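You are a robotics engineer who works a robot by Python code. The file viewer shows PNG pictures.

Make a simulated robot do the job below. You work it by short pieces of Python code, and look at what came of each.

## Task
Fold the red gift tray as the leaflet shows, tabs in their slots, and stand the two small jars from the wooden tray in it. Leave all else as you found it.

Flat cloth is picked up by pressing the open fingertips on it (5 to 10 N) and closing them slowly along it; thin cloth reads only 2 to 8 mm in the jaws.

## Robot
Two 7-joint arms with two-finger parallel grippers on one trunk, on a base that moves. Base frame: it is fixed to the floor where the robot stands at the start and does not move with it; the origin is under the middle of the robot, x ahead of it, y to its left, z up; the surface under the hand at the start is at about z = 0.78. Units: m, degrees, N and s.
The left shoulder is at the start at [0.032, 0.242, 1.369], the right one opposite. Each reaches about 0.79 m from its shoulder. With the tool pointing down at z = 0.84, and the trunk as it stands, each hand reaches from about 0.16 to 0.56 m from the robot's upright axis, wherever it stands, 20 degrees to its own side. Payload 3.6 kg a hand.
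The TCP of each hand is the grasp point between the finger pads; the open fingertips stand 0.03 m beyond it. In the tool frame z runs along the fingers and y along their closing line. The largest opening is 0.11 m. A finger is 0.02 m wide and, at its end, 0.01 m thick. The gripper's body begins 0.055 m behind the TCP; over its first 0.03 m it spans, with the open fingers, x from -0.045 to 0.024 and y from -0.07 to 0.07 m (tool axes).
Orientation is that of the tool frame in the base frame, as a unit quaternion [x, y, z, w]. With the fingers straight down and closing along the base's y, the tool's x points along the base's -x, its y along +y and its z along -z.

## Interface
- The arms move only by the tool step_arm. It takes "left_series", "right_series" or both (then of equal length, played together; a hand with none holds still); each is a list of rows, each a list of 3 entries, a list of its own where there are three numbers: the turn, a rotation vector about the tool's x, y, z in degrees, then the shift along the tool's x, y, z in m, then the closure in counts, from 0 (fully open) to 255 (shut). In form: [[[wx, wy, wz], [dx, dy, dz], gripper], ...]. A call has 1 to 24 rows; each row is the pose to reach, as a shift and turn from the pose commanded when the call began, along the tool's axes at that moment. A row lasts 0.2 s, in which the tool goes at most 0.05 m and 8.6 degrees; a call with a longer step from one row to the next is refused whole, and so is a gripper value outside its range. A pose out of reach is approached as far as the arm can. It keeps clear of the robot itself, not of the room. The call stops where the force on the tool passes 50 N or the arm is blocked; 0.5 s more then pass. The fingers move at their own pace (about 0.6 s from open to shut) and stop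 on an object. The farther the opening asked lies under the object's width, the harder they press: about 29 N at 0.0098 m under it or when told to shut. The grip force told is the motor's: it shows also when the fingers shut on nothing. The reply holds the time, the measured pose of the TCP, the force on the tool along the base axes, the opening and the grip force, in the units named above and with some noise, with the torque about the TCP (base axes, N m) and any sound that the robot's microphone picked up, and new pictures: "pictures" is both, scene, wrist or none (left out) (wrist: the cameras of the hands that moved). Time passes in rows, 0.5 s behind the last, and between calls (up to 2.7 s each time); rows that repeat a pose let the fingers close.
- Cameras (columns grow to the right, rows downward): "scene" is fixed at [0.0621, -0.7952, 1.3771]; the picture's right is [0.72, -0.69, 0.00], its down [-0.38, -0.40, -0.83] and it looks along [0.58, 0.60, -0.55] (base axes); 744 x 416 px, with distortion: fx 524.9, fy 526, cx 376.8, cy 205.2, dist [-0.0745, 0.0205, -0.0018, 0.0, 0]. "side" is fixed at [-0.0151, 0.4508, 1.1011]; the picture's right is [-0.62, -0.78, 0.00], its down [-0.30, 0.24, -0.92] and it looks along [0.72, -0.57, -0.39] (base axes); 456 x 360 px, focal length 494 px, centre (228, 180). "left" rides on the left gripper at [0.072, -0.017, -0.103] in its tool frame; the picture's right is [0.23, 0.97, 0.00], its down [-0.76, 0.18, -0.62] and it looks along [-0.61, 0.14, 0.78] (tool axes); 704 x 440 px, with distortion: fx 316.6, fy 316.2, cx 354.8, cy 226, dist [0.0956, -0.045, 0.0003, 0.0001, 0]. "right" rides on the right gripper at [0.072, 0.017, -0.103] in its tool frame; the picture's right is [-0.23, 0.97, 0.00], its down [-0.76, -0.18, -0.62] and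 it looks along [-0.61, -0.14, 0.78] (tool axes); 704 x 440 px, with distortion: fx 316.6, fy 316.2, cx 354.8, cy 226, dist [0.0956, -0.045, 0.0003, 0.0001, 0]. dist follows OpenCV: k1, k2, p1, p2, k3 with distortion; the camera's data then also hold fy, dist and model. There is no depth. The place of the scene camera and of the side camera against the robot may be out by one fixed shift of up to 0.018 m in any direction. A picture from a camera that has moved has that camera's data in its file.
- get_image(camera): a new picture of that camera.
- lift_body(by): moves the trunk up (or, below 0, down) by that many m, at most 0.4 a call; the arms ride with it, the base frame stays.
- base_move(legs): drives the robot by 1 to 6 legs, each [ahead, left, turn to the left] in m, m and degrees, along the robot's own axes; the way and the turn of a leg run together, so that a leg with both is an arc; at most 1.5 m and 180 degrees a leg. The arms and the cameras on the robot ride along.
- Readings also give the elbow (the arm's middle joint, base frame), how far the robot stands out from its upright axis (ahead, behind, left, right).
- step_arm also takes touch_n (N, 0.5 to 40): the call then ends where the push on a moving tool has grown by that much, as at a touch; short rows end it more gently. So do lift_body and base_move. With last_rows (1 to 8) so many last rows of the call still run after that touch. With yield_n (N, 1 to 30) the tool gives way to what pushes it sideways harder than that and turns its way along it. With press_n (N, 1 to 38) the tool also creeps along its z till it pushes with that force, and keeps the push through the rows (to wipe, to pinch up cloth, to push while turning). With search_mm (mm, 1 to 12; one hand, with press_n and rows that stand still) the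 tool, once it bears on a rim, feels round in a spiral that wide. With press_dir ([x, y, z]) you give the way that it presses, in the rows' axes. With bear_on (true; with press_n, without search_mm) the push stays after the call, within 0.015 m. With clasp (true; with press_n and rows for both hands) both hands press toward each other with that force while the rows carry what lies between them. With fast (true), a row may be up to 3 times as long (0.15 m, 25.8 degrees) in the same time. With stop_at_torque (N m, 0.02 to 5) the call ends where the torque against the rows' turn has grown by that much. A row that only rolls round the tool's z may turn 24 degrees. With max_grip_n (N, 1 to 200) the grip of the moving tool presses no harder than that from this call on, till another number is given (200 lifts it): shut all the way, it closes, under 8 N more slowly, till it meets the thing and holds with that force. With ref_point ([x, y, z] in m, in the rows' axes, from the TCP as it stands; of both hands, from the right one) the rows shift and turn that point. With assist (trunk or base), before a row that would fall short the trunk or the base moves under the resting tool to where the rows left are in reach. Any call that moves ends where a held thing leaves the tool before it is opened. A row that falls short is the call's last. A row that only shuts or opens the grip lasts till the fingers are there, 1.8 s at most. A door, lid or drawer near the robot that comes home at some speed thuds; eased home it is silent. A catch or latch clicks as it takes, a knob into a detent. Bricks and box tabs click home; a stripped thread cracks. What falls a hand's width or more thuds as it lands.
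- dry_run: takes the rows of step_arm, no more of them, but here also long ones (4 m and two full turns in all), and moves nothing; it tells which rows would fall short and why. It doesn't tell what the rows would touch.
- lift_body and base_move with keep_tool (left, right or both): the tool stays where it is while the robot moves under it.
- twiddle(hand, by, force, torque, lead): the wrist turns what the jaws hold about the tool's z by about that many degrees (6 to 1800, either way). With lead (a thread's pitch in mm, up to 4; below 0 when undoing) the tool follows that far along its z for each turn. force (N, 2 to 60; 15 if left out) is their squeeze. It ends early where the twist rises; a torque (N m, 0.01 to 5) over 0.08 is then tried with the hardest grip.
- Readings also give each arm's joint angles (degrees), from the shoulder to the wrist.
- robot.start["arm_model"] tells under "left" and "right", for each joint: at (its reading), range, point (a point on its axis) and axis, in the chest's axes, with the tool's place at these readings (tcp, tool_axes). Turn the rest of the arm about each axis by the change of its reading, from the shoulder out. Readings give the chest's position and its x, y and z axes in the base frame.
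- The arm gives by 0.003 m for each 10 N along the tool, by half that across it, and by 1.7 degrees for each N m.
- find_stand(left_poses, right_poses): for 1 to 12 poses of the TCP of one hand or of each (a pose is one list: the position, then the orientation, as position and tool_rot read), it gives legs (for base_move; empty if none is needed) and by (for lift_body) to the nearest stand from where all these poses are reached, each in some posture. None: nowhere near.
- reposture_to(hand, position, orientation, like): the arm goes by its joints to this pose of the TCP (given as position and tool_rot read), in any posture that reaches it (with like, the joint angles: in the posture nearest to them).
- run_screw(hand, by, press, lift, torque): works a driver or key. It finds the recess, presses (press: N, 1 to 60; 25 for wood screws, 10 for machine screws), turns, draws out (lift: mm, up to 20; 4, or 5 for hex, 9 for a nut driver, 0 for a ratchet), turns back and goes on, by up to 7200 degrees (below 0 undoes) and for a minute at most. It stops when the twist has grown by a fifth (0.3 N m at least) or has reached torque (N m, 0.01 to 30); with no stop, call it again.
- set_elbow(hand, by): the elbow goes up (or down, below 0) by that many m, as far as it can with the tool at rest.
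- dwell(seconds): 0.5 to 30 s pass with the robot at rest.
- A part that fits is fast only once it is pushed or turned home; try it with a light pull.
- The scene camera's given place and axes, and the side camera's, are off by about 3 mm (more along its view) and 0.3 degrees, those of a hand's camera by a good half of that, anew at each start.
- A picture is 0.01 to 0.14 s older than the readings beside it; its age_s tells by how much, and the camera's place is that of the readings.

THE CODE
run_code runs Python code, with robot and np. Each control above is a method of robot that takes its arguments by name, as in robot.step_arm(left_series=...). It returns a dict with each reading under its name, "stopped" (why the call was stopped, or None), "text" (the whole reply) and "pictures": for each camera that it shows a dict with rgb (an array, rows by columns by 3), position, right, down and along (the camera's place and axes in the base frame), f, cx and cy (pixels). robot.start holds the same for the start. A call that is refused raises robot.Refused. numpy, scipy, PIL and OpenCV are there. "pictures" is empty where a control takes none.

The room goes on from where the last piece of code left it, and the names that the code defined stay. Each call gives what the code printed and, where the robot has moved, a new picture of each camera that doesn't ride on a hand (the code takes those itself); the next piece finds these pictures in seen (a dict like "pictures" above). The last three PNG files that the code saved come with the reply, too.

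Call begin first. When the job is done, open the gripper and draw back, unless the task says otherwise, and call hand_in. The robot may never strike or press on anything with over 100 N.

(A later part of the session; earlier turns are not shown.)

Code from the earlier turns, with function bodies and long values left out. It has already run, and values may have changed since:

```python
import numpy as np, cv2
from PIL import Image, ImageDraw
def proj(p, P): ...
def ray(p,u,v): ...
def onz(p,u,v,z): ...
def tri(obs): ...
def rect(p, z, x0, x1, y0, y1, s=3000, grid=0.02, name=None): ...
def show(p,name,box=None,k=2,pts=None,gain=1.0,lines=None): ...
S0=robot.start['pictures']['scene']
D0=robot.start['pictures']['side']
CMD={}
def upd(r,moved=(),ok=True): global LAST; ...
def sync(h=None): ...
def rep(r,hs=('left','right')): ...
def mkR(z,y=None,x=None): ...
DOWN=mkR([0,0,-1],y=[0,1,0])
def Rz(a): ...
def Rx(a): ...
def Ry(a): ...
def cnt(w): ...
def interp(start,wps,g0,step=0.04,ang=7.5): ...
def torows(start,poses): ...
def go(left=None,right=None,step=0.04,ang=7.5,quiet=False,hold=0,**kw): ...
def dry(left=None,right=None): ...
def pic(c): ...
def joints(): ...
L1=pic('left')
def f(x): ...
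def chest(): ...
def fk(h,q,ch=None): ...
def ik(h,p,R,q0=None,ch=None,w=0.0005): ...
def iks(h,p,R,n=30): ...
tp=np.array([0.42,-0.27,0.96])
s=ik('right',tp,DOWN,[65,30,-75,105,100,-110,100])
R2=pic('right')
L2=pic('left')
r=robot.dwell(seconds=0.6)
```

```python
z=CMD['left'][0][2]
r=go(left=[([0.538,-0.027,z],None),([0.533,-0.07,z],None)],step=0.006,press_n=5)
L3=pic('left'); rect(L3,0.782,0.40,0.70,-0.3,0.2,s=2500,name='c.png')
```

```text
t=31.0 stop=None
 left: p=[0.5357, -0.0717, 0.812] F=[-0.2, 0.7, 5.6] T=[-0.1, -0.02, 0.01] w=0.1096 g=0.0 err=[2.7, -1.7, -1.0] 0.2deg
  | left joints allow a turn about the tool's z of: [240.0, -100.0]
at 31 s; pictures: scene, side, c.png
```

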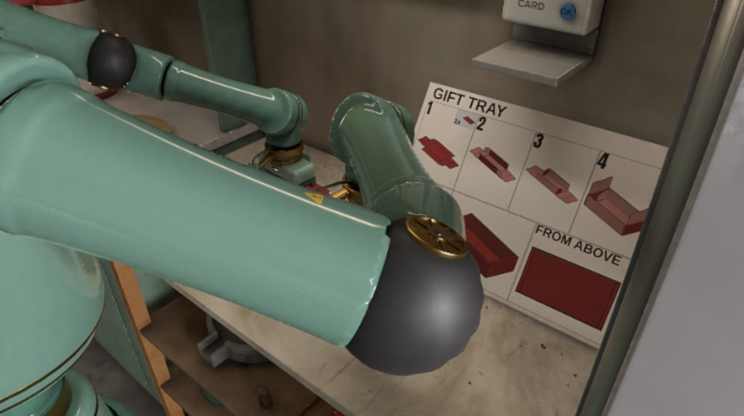

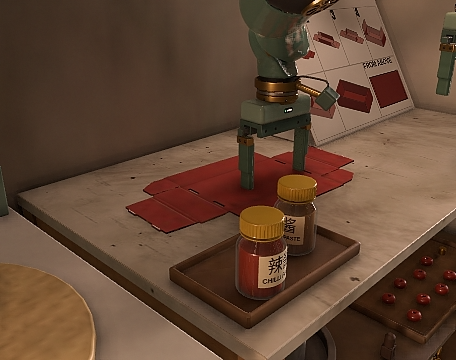

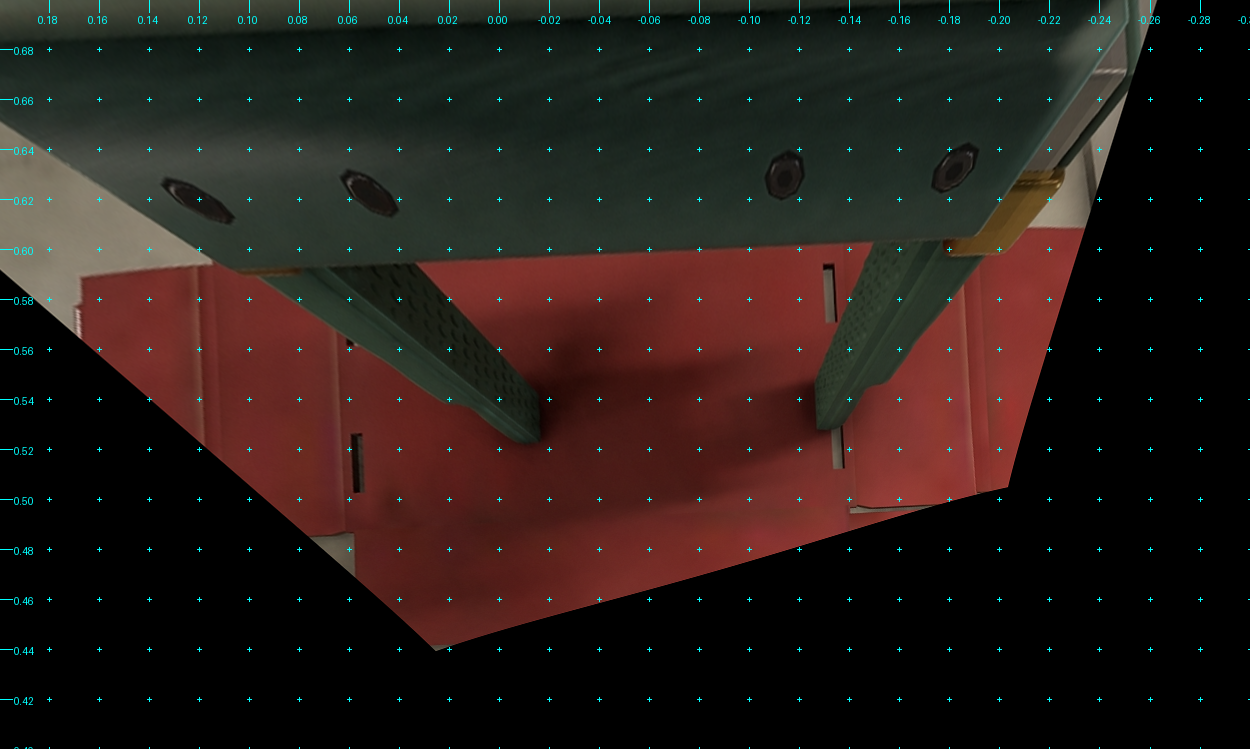

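```python
go(left=[(CMD['left'][0]+[0,0,0.04],None),([0.47,-0.12,0.95],Rz(-5)*DOWN)],hold=1)
L3=pic('left'); rect(L3,0.782,0.40,0.70,-0.32,0.2,s=2700,name='c.png'); show(L3,'a.png')
```

```text
t=32.7 stop=None
 left: p=[0.4709, -0.1212, 0.9501] F=[0.0, -0.2, 0.2] T=[-0.02, -0.02, 0.02] w=0.1101 g=0.1 err=[0.9, -1.2, 0.1] 0.1deg
  | left joints allow a turn about the tool's z of: [280.0, -80.0]
at 33 s; pictures: scene, side, c.png, a.png
```

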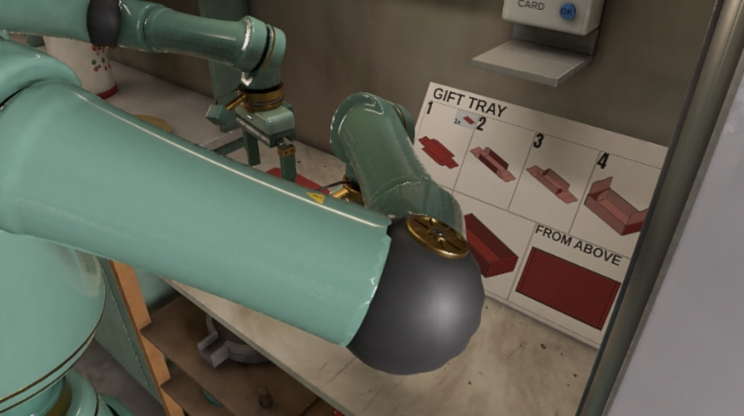

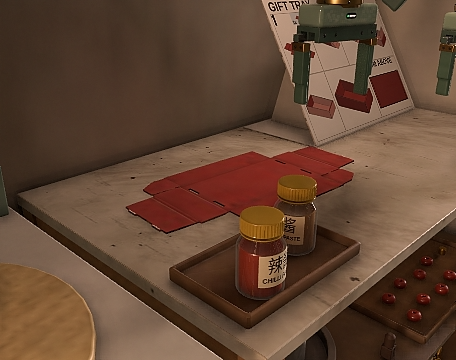

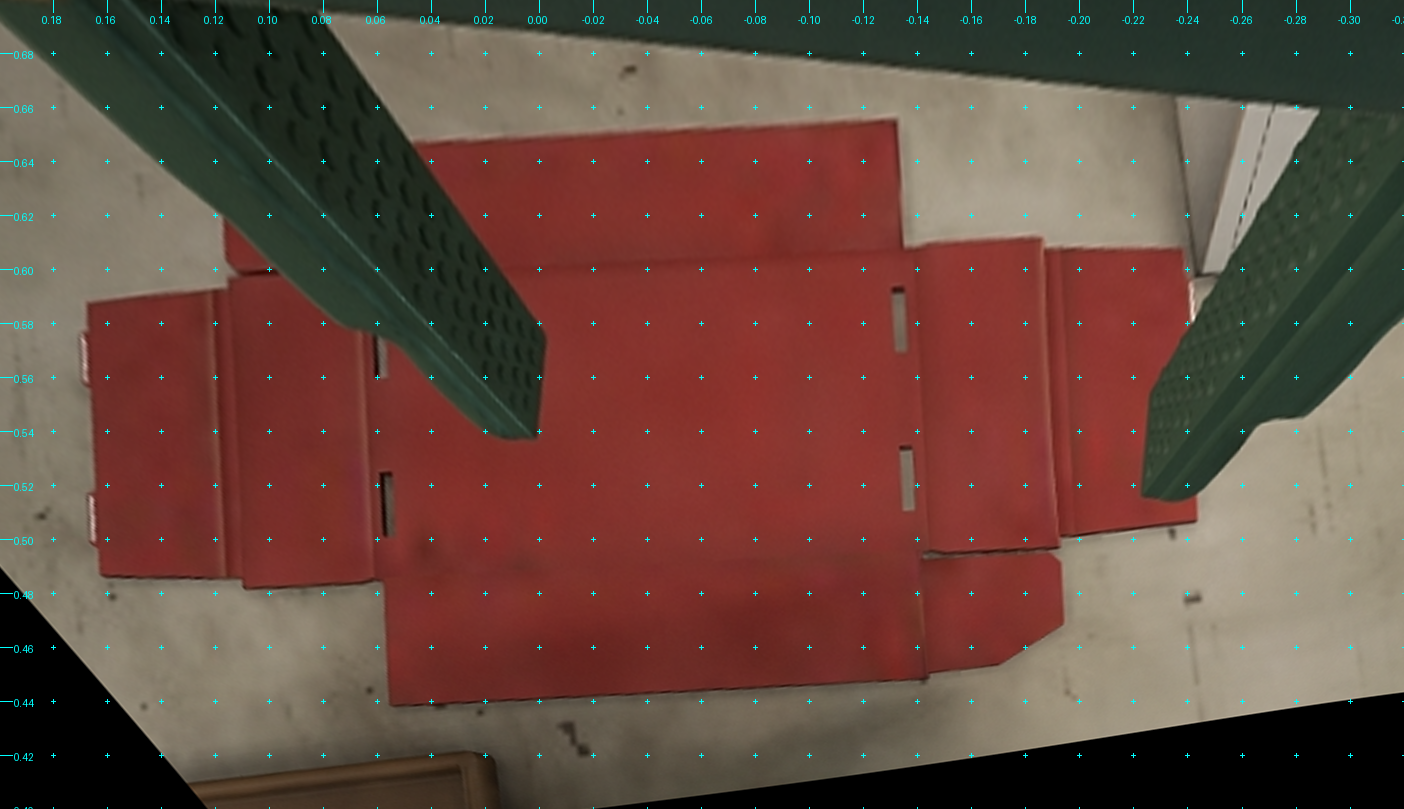

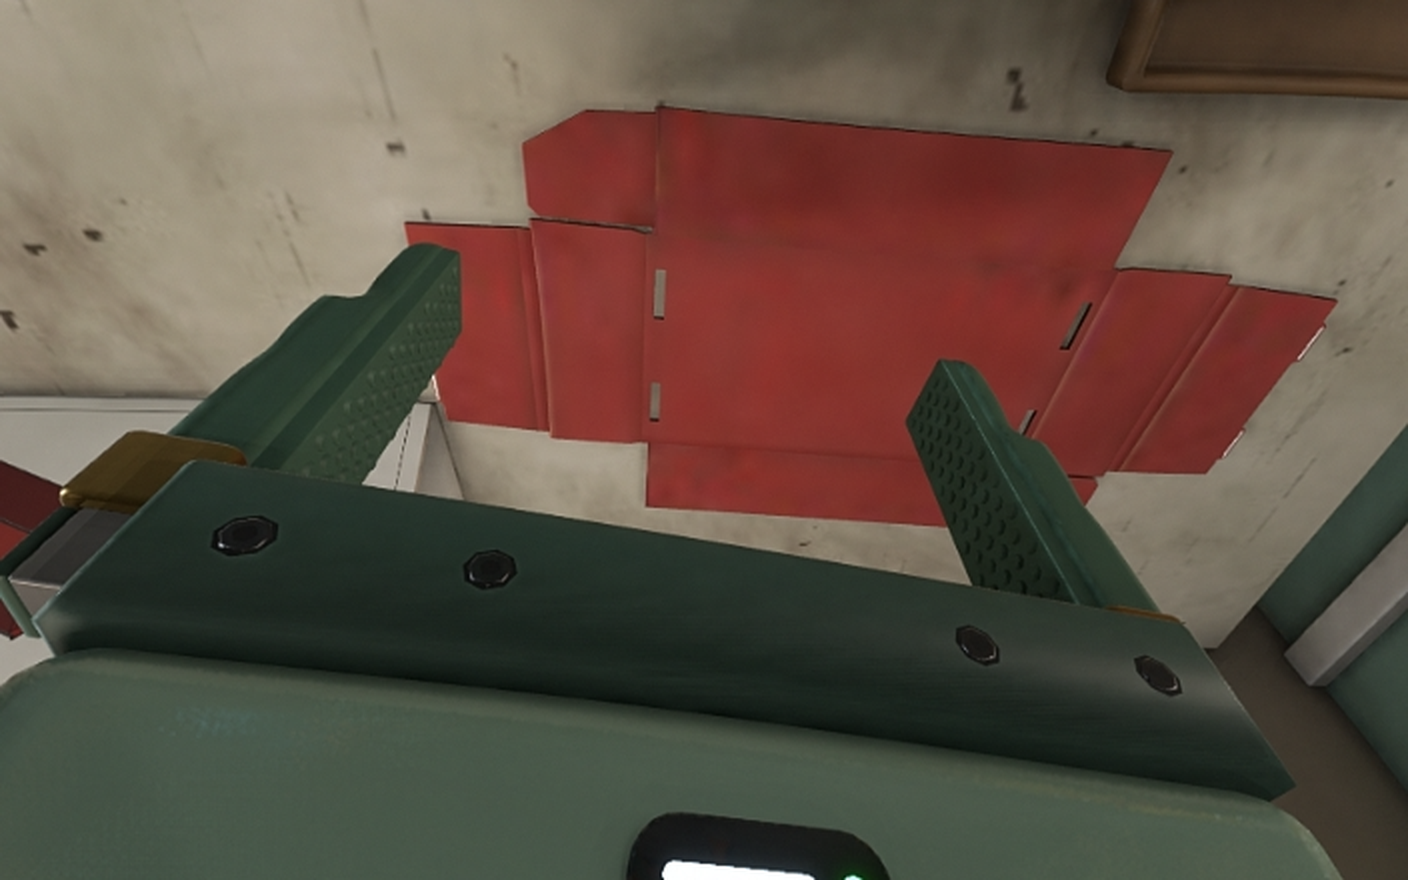

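```python
def touchdown(h,xy,R,z0,zend,n=3,press=None):
    go(**{h:[([xy[0],xy[1],z0],R)]},quiet=True,hold=1)
    r=go(**{h:[([xy[0],xy[1],zend],None)]},step=0.002,touch_n=n,quiet=True)
    if press: r=go(**{h:[(None,None)]},hold=4,press_n=press)
    return r
go(left=[([0.547,-0.05,0.88],Rz(2.8)*DOWN)],quiet=True)
touchdown('left',[0.547,-0.05],None,0.822,0.805,press=8)
La=pic('left')
p=CMD['left'][0]
r=go(left=[(p+[-0.014,0,0],None)],step=0.002,press_n=8)
Lb=pic('left')
a=rect(La,0.782,0.44,0.62,-0.2,0.1,s=3500);b=rect(Lb,0.782,0.44,0.62,-0.2,0.1,s=3500)
def stack(ims,name,vert=True):
    W=max(i.width for i in ims) if vert else sum(i.width for i in ims); H=sum(i.height for i in ims) if vert else max(i.height for i in ims)
    I=Image.new('RGB',(W,H)); o=0
    for i in ims:
        I.paste(i,(0,o) if vert else (o,0)); o+= i.height if vert else i.width
    I.save(name)
stack([a,b],'c.png')
```

```text
t=36.8 stop=stopped in row 7 (left hand): the force on the tool changed by as much as was asked; the commanded pose now lies on the row's line, as far along as the tool got
 left: p=[0.5448, -0.0525, 0.8125] F=[0.1, -0.6, 1.0] T=[0.07, -0.01, 0.03] w=0.1101 g=0.0 err=[-2.2, -2.5, 7.5] 0.2deg
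  | left joints allow a turn about the tool's z of: [240.0, -100.0]
  | stopped in row 7 (left hand): the force on the tool changed by as much as was asked; the commanded pose now lies on the row's line, as far along as the tool got
t=37.9 stop=None
 left: p=[0.5445, -0.0522, 0.8124] F=[0.1, 0.2, 8.4] T=[0.05, 0.04, 0.01] w=0.1101 g=0.1 err=[-0.3, 0.3, -0.1] 0.0deg
  | left joints allow a turn about the tool's z of: [240.0, -100.0]
t=39.8 stop=None
 left: p=[0.5316, -0.0515, 0.8136] F=[2.2, -0.8, 7.0] T=[-0.02, -0.02, 0.0] w=0.1098 g=0.0 err=[1.1, 0.7, 1.2] 0.1deg
  | left joints allow a turn about the tool's z of: [240.0, -100.0]
at 40 s; pictures: scene, side, c.png
```

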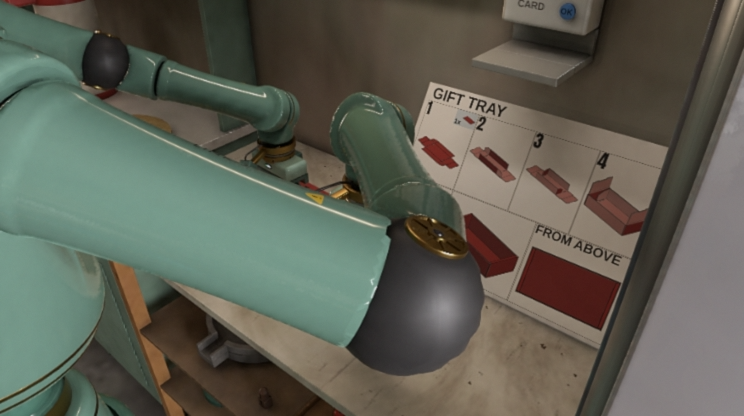

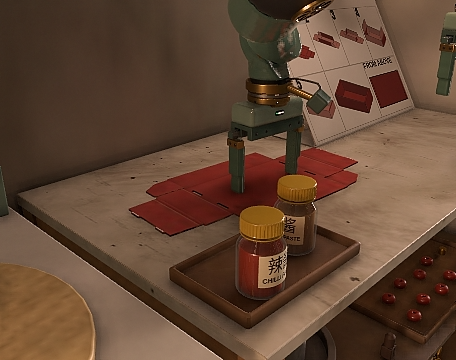

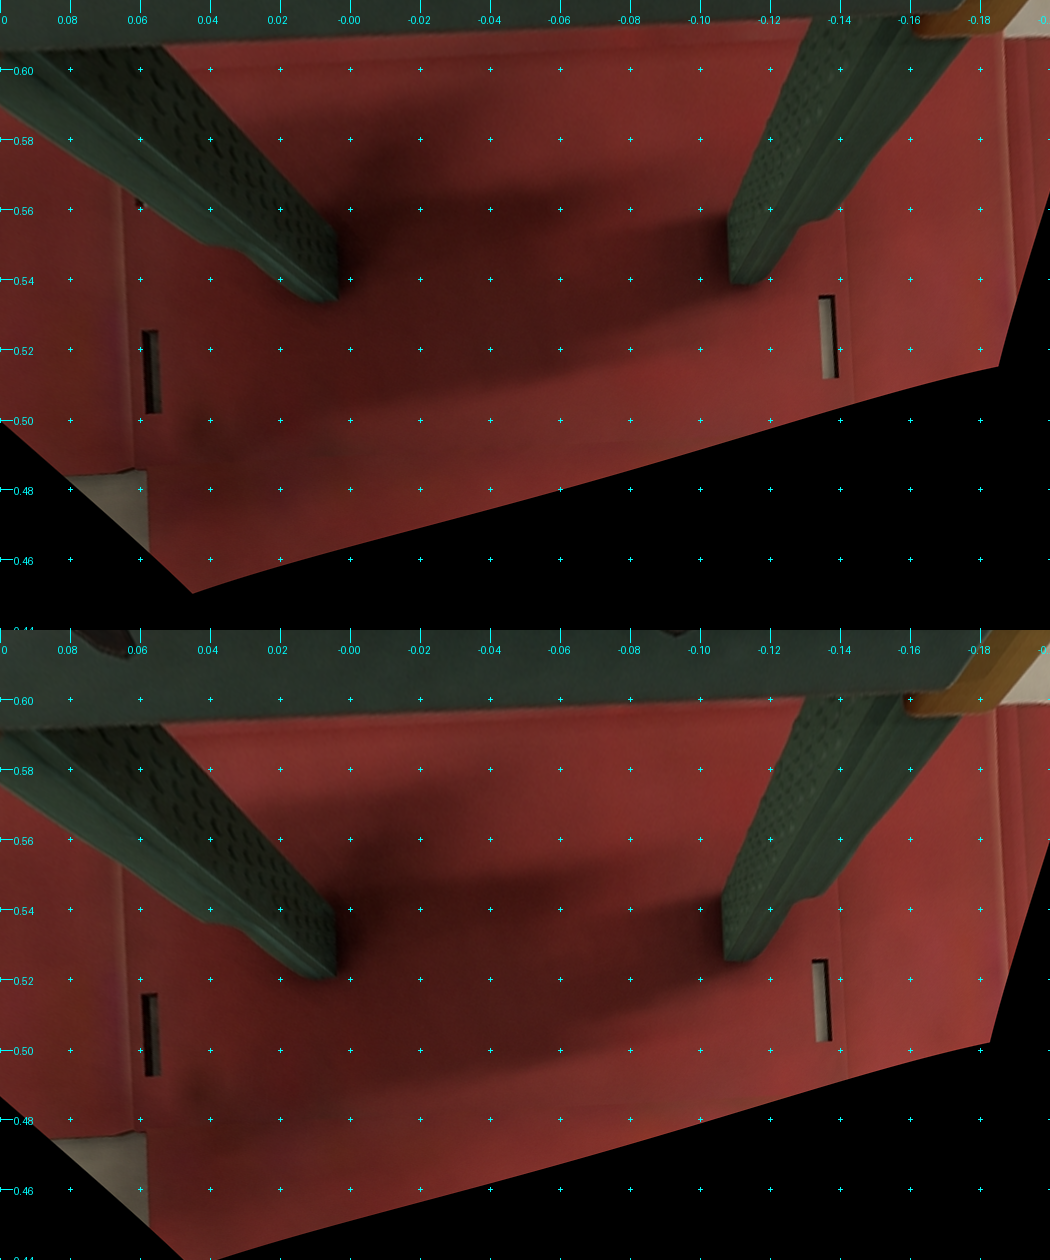

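```python
p=CMD['left'][0]
r=go(left=[(p+[-0.006,0,0],Rz(-1.5)*DOWN)],step=0.001,ang=0.5,press_n=9)
p=CMD['left'][0]
r=go(left=[(p+[-0.002,-0.012,0],None)],step=0.002,press_n=9)
R3=pic('right'); Lb=pic('left')
a=rect(R3,0.782,0.44,0.66,-0.34,-0.04,s=3500);b=rect(Lb,0.782,0.42,0.62,-0.2,0.1,s=3500)
stack([a,b],'c.png')
```

```text
t=42.0 stop=None
 left: p=[0.5267, -0.052, 0.8122] F=[2.3, 0.3, 8.5] T=[-0.06, -0.11, 0.27] w=0.11 g=0.1 err=[1.1, -0.5, -1.4] 0.9deg
  | left joints allow a turn about the tool's z of: [240.0, -100.0]
t=43.8 stop=None
 left: p=[0.524, -0.0622, 0.8116] F=[1.3, 3.9, 10.5] T=[-0.22, -0.1, 0.05] w=0.1095 g=0.0 err=[-0.7, 1.8, -0.6] 0.4deg
  | left joints allow a turn about the tool's z of: [240.0, -100.0]
at 44 s; pictures: scene, side, c.png
```

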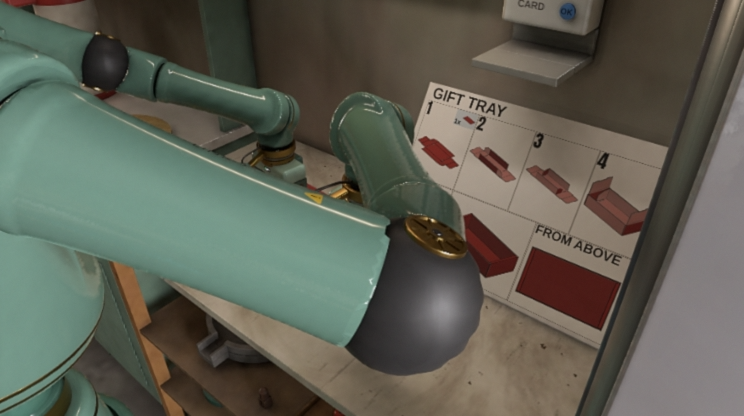

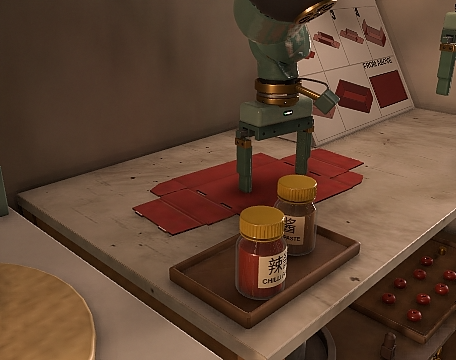

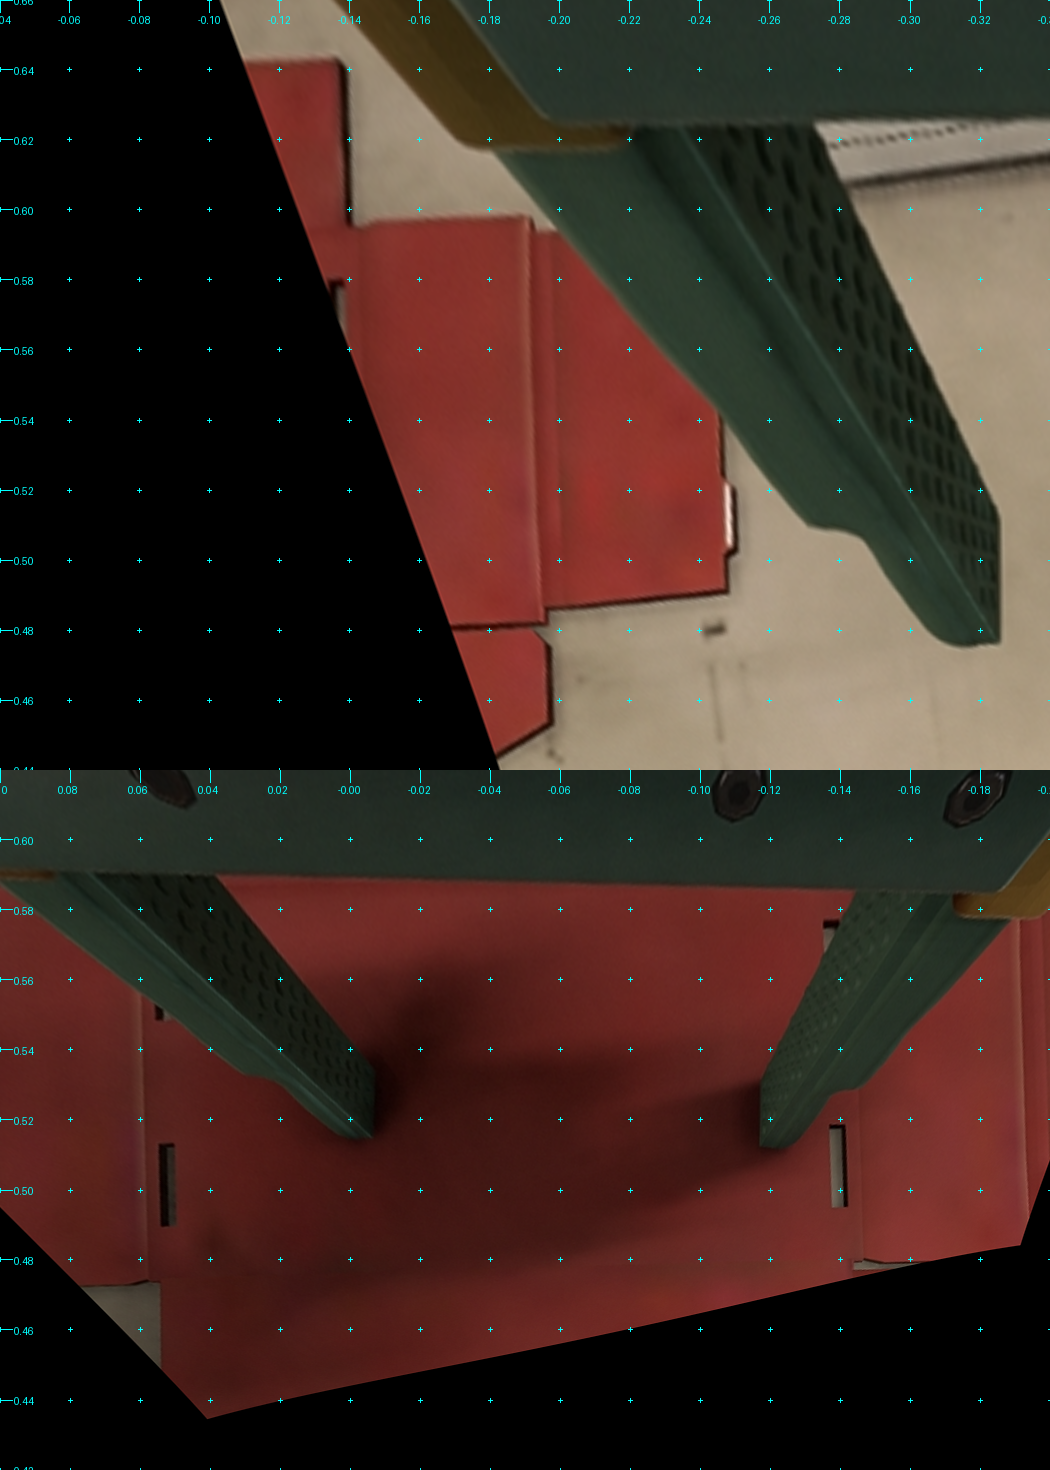

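```python
p=CMD['left'][0]
r=go(left=[(p+[-0.007,0,0],Rz(-8)*DOWN)],step=0.001,ang=0.8,press_n=9)
go(left=[(CMD['left'][0]+[0,0,0.04],None),([0.45,-0.05,0.97],Rz(-10)*DOWN)],hold=1)
L3=pic('left'); rect(L3,0.782,0.38,0.68,-0.30,0.2,s=2800,name='c.png')
```

```text
t=45.9 stop=None
 left: p=[0.5163, -0.0636, 0.8133] F=[2.5, 0.8, 9.1] T=[-0.17, -0.09, 0.26] w=0.1099 g=0.1 err=[-0.7, -1.4, 1.7] 0.2deg
  | left joints allow a turn about the tool's z of: [230.0, -100.0]
t=47.7 stop=None
 left: p=[0.4463, -0.0475, 0.9665] F=[-0.4, 0.0, 0.3] T=[-0.02, -0.01, -0.01] w=0.11 g=0.0 err=[-3.7, 2.5, -3.5] 0.5deg
  | left joints allow a turn about the tool's z of: [280.0, -80.0]
at 48 s; pictures: scene, side, c.png
```

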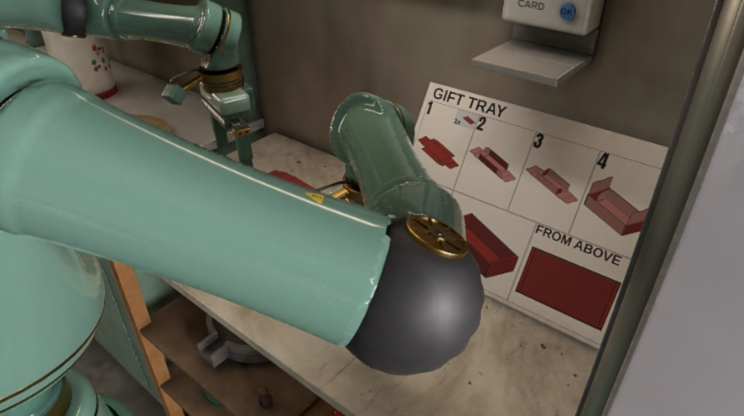

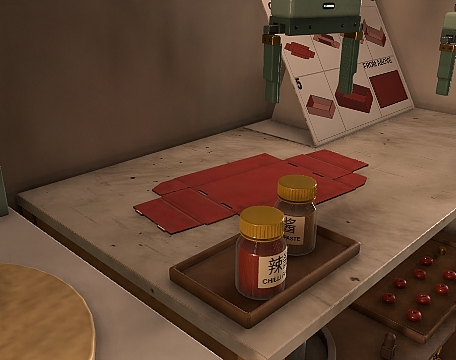

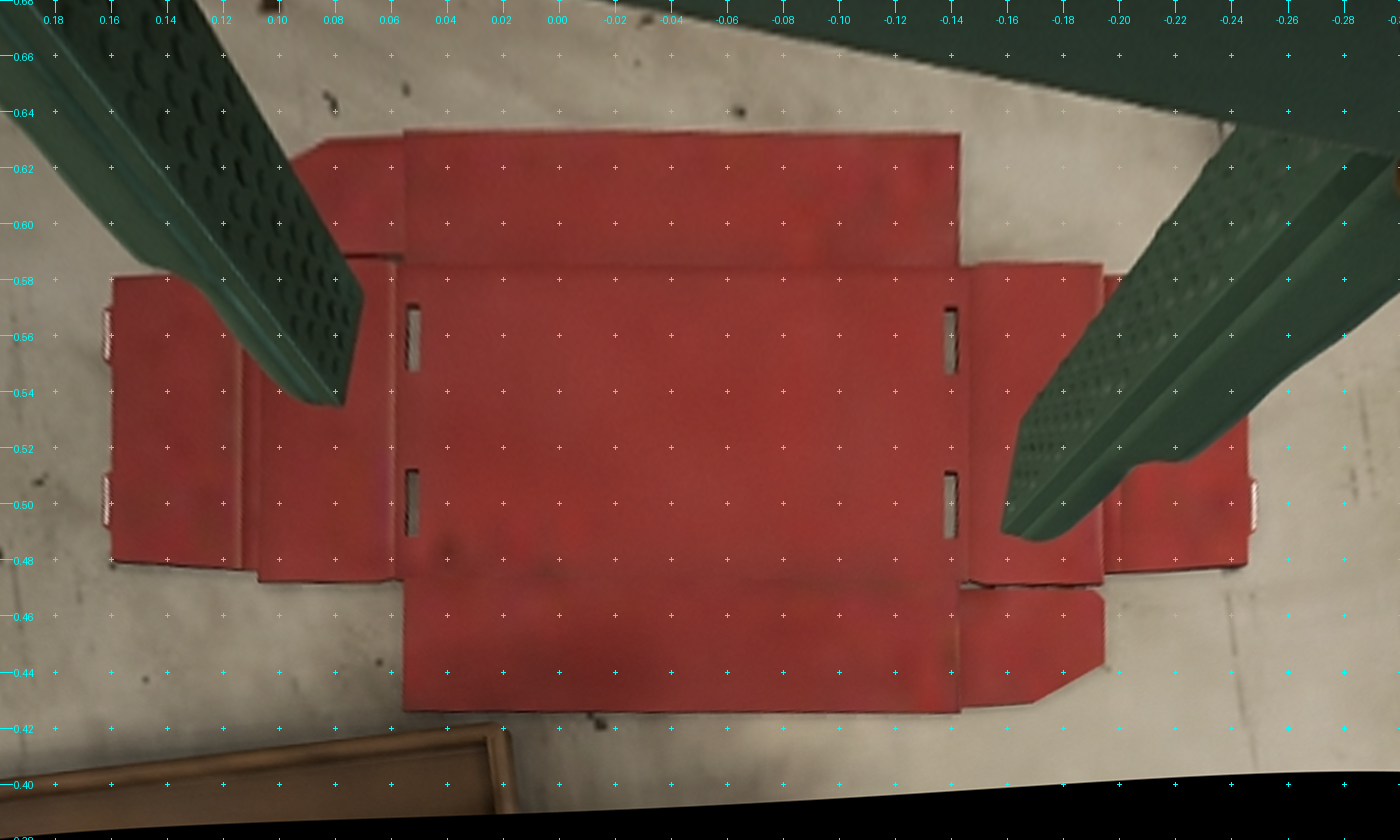

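```python
print(tri([(L1,504,164),(L2,626,251)]))
print(tri([(L1,517,164),(L2,640,251)]))
print('jars', tri([(S0,168,189),(D0,296,182)]), tri([(S0,128,178),(D0,261,215)]))
```

```text
(array([0.61488117, 0.31657397, 0.8082975 ]), [array([ 0.3, -0.4]), array([-0.1,  0.5])])
(array([0.61369927, 0.33324393, 0.8065992 ]), [array([-0.4,  0.5]), array([ 0.3, -0.6])])
jars (array([0.35216152, 0.05859118, 0.87542914]), [array([ 0.2, -0.5]), array([0.5, 0.7])]) (array([0.31290137, 0.14882801, 0.87648144]), [array([ 0.1, -0.3]), array([0.3, 0.5])])
at 48 s; pictures: none, as the robot has not moved
```

```python
RA=Rz(-90)*DOWN
go(left=[([0.52,0.13,0.95],RA,cnt(0.05)),([0.530,0.185,0.87],RA)],quiet=True)
touchdown('left',[0.530,0.185],None,0.822,0.80,n=2)
p=CMD['left'][0]
r=go(left=[([0.530,0.100,p[2]],None)],step=0.006,press_n=2)
show(pic('left'),'a.png')
```

```text
t=53.9 stop=stopped in row 7 (left hand): the force on the tool changed by as much as was asked; the commanded pose now lies on the row's line, as far along as the tool got
 left: p=[0.5316, 0.1853, 0.8118] F=[0.0, 0.5, -0.3] T=[0.0, -0.02, -0.01] w=0.0499 g=0.1 err=[1.6, 0.3, 11.8] 0.5deg
  | left joints allow a turn about the tool's z of: [120.0, -220.0]
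  | stopped in row 7 (left hand): the force on the tool changed by as much as was asked; the commanded pose now lies on the row's line, as far along as the tool got
t=57.4 stop=None
 left: p=[0.53, 0.101, 0.8096] F=[0.3, 0.3, 1.4] T=[0.01, -0.01, -0.01] w=0.0494 g=0.0 err=[0.0, 1.0, -2.2] 0.0deg
  | left joints allow a turn about the tool's z of: [130.0, -210.0]
at 57 s; pictures: scene, side, a.png
```

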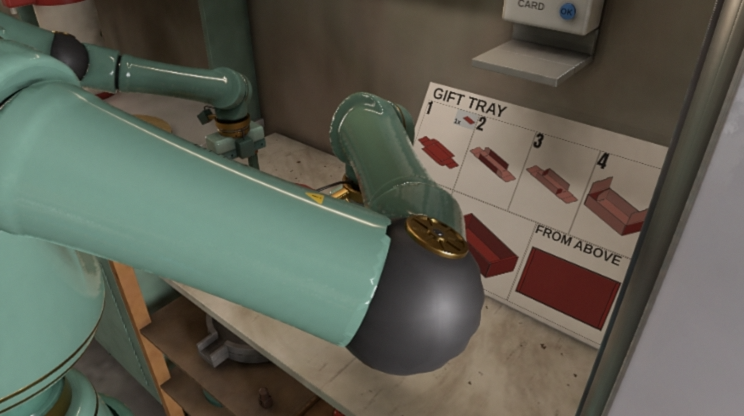

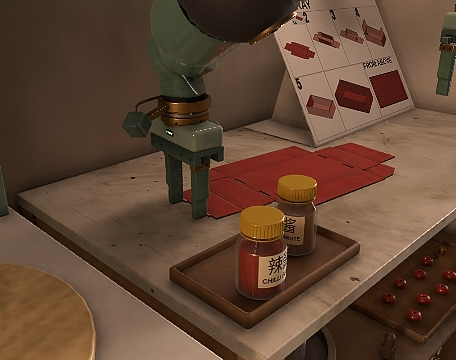

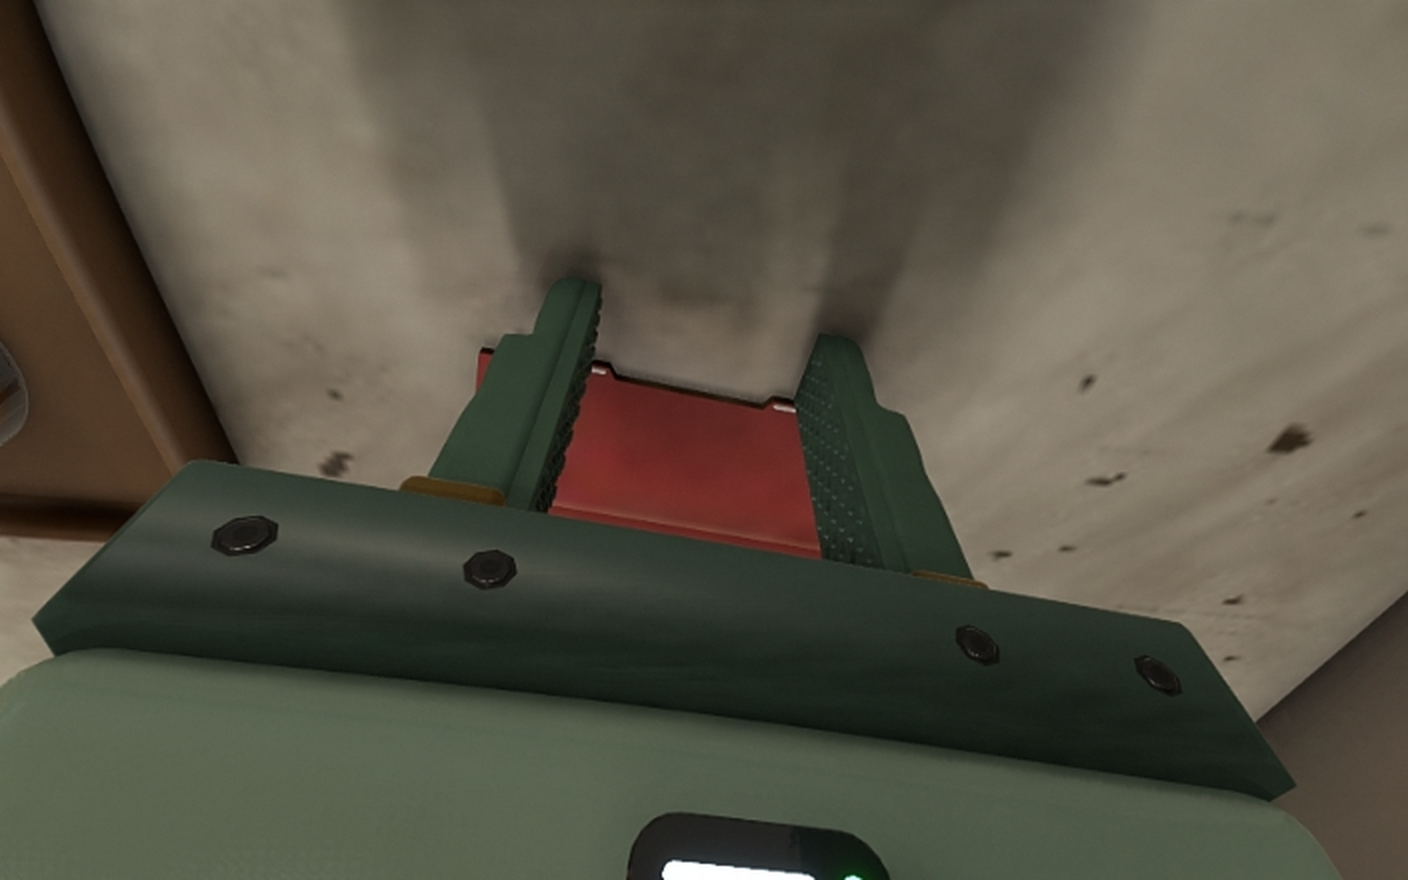

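```python
go(left=[(CMD['left'][0]+[0,0.006,0.0],None),(CMD['left'][0]+[0,0.006,0.06],None),([0.53,0.0,0.90],DOWN,0)],quiet=True)
for t in (0,-10,-20,-30):
    R=Ry(t)*DOWN; tip=np.array([0.645,-0.114,0.78]); p=tip-R.apply([0.01,0,0.03]); print(t,p,ik('left',p,R))
L3=pic('left'); rect(L3,0.782,0.44,0.68,-0.34,0.14,s=2800,name='c.png'); joints()
```

```text
0 [ 0.655 -0.114  0.81 ] (array([  70.,  -11., -102.,   11.,  108.,  -64.,   42.]), 0.0457, 10.2, array([ 0.333, -0.012,  1.137]))
-10 [ 0.64963863 -0.114       0.81128071] (array([ 68., -11., -93.,  11.,  92., -59.,  44.]), 0.0276, 5.7, array([ 0.329, -0.016,  1.132]))
-20 [ 0.64413632 -0.114       0.81161098] (array([ 66., -12., -86.,  11.,  75., -52.,  47.]), 0.0101, 1.9, array([ 0.324, -0.021,  1.125]))
-30 [ 0.63866025 -0.114       0.81098076] (array([ 63.,  -4., -89.,  30.,  57., -51.,  68.]), 0.0, 0.0, array([0.325, 0.023, 1.107]))
L [62.4, 27.1, -71.2, 77.6, 94.1, -104.4, 79.6] [0.3146, 0.1915, 1.1219] 
R [60.1, 52.2, -73.9, 110.2, 98.6, -103.6, 88.1] [0.242, -0.641, 1.1535] 
base [0.0178, -0.1659, -0.1] chest [0.0418, -0.1674, 1.2702] [0.569, 0.284, 0.435, 0.542]
at 61 s; pictures: scene, side, c.png
```

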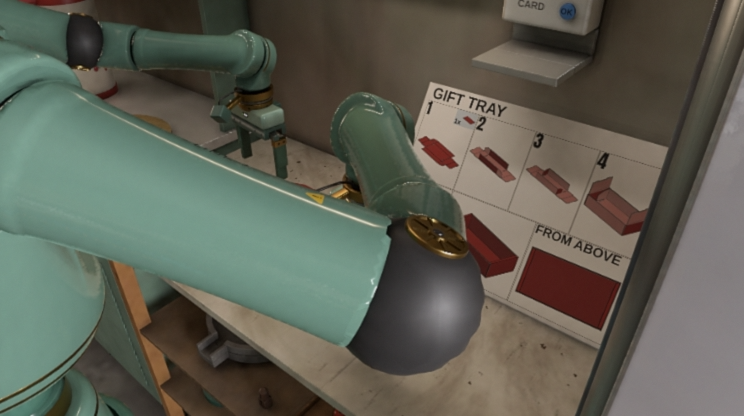

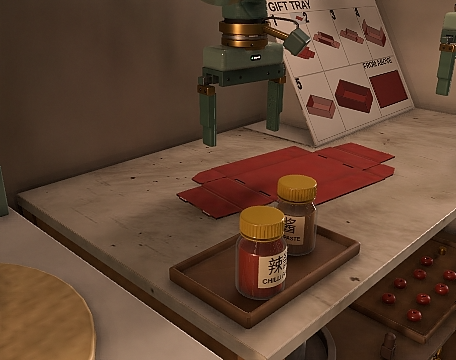

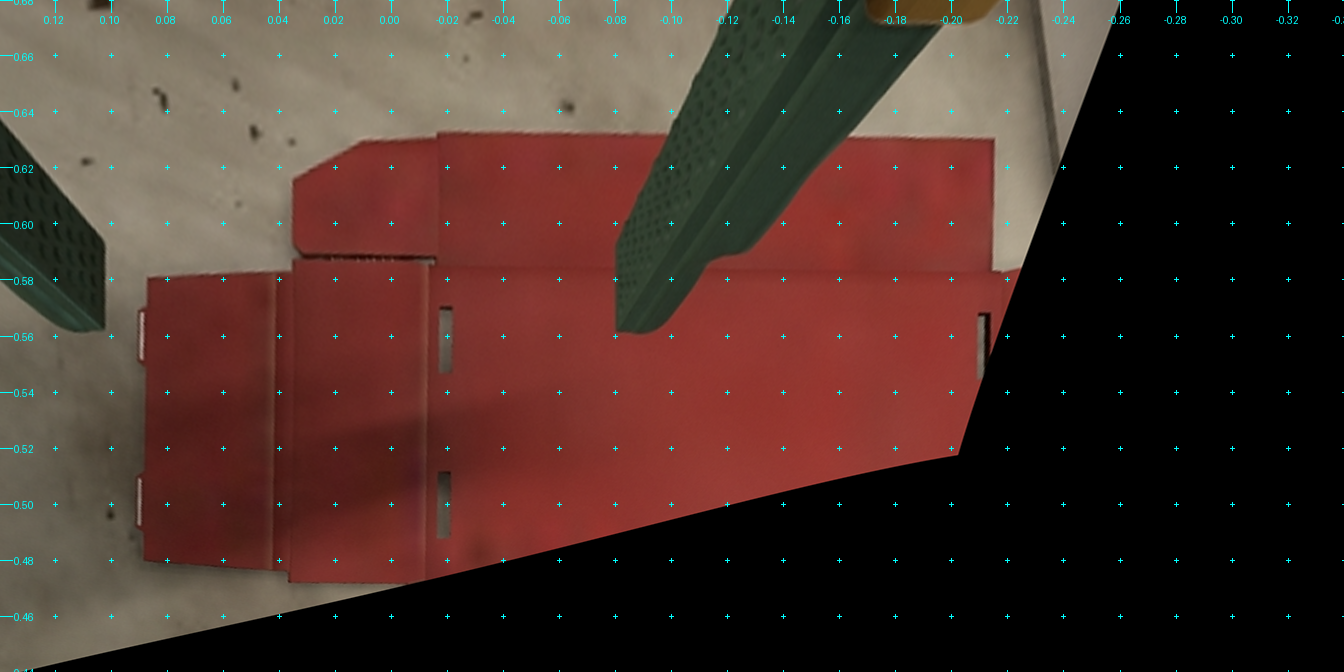

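```python
R=Ry(-30)*DOWN; p=np.array([0.642,-0.095,0.78])-R.apply([0.01,0,0.03])
go(left=[([0.60,-0.08,0.88],R),(p+[0,0,0.02],R)],hold=1)
touchdown('left',p[:2],None,p[2]+0.012,p[2]-0.008,n=2.5)
q=CMD['left'][0]
r=go(left=[(q+[-0.054,0,0],None)],step=0.005,press_n=2,press_dir=R.inv().apply([0,0,-1]).tolist())
show(pic('left'),'a.png')
```

```text
t=62.9 stop=None
 left: p=[0.6352, -0.0961, 0.8311] F=[0.1, 0.5, -0.3] T=[0.01, 0.0, -0.02] w=0.1101 g=0.1 err=[-0.5, -1.1, 0.1] 0.3deg
  | left joints allow a turn about the tool's z of: [250.0, -130.0]
t=65.5 stop=stopped in row 8 (left hand): the force on the tool changed by as much as was asked; the commanded pose now lies on the row's line, as far along as the tool got
 left: p=[0.6354, -0.0964, 0.8111] F=[-0.5, -0.7, 0.9] T=[-0.04, 0.02, 0.08] w=0.1101 g=0.2 err=[-0.3, -1.4, 8.1] 0.2deg
  | left joints allow a turn about the tool's z of: [250.0, -140.0]
  | stopped in row 8 (left hand): the force on the tool changed by as much as was asked; the commanded pose now lies on the row's line, as far along as the tool got
t=68.1 stop=None
 left: p=[0.5832, -0.0945, 0.8122] F=[1.2, -0.3, 1.8] T=[-0.03, 0.0, 0.0] w=0.1101 g=0.0 err=[1.8, 1.9, 1.1] 0.1deg
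  | left joints allow a turn about the tool's z of: [280.0, -130.0]
at 68 s; pictures: scene, side, a.png
```

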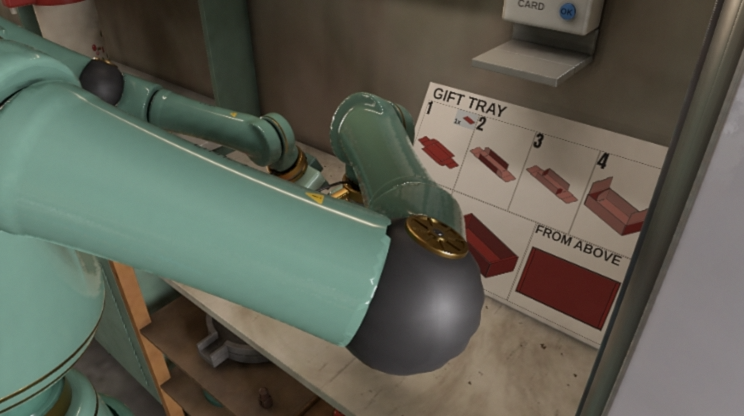

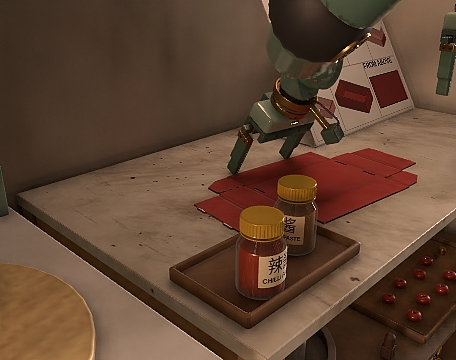

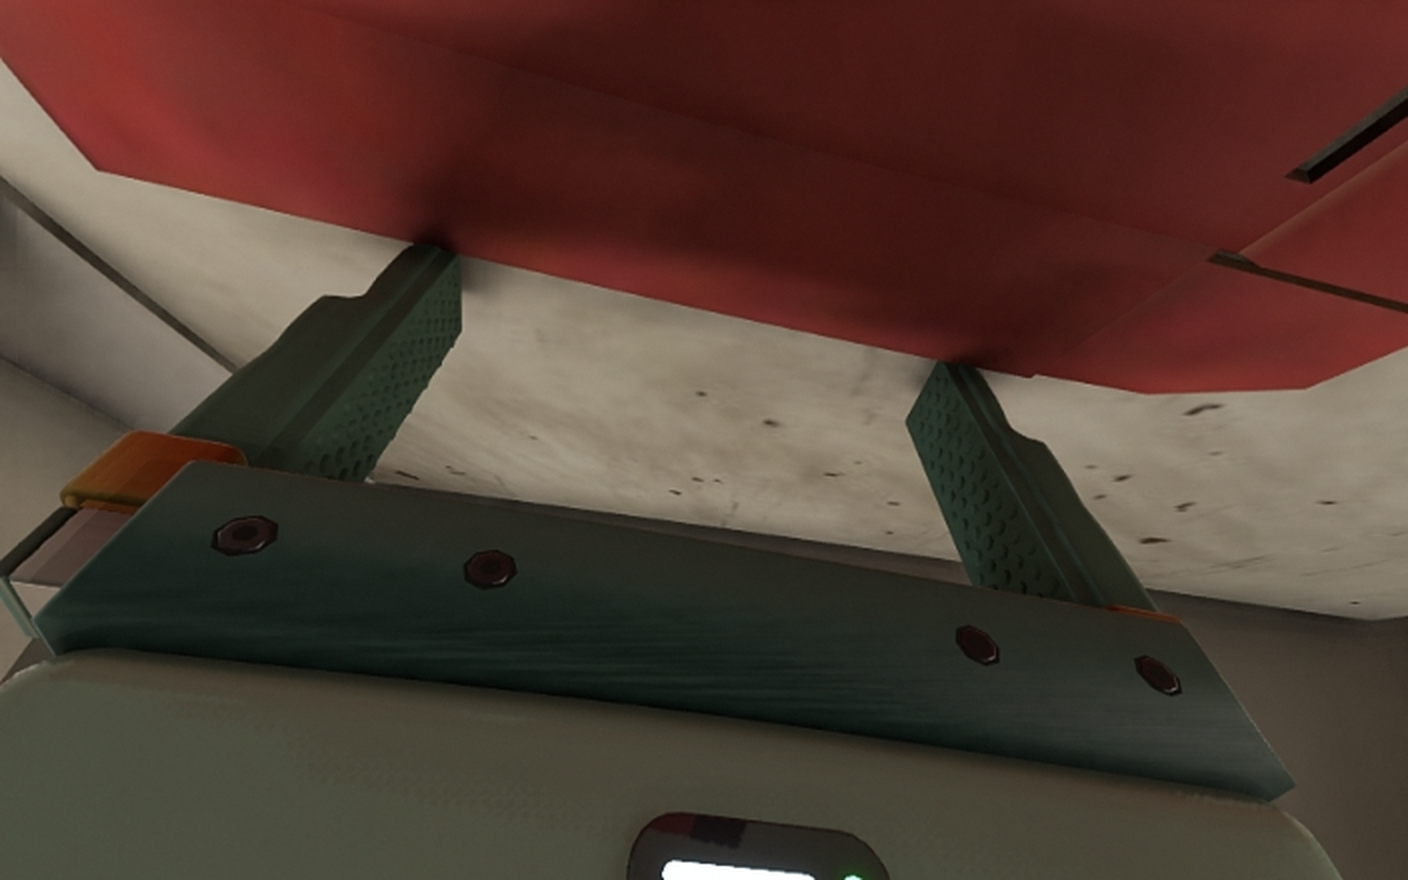

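```python
q=CMD['left'][0]
go(left=[(q+[0.005,0,0.0],None),(q+[0.005,0,0.06],None),([0.53,0.0,0.90],DOWN),([0.49,0.11,0.88],RA,cnt(0.05))],quiet=True)
touchdown('left',[0.486,0.11],None,0.822,0.80,n=2.5)
p=CMD['left'][0]
r=go(left=[([0.486,0.040,p[2]],None)],step=0.006,press_n=2)
go(left=[(CMD['left'][0]+[0,0.006,0.0],None),(CMD['left'][0]+[0,0.006,0.08],None),([0.46,0.03,0.97],Rz(-50)*DOWN,0),([0.40,-0.14,0.98],Rz(-10)*DOWN)],hold=2)
L3=pic('left'); rect(L3,0.782,0.34,0.64,-0.42,0.08,s=2800,name='c.png'); joints()
```

```text
t=75.0 stop=stopped in row 7 (left hand): the force on the tool changed by as much as was asked; the commanded pose now lies on the row's line, as far along as the tool got
 left: p=[0.4859, 0.1113, 0.8107] F=[-0.8, 0.5, 1.7] T=[-0.01, -0.04, -0.01] w=0.0494 g=0.1 err=[-0.1, 1.3, 10.7] 0.2deg
  | left joints allow a turn about the tool's z of: [140.0, -200.0]
  | stopped in row 7 (left hand): the force on the tool changed by as much as was asked; the commanded pose now lies on the row's line, as far along as the tool got
t=77.8 stop=None
 left: p=[0.4854, 0.0405, 0.8096] F=[-0.3, 0.2, 0.3] T=[0.05, -0.02, 0.05] w=0.0499 g=0.1 err=[-0.6, 0.5, -1.1] 0.1deg
  | left joints allow a turn about the tool's z of: [150.0, -190.0]
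t=81.7 stop=None
 left: p=[0.4, -0.1419, 0.9822] F=[0.2, -0.1, -0.3] T=[0.01, 0.0, 0.04] w=0.1101 g=0.0 err=[0.0, -1.9, 2.2] 0.4deg
  | left joints allow a turn about the tool's z of: [300.0, -60.0]
L [73.7, 18.1, -84.4, 105.3, 108.8, -115.7, 113.8] [0.3497, 0.1433, 1.1617] 
R [60.0, 52.1, -73.9, 110.2, 98.5, -103.6, 88.1] [0.2402, -0.6375, 1.1535] 
base [0.0178, -0.1659, -0.1] chest [0.0431, -0.167, 1.2711] [0.468, 0.284, 0.365, 0.542]
at 82 s; pictures: scene, side, c.png
```

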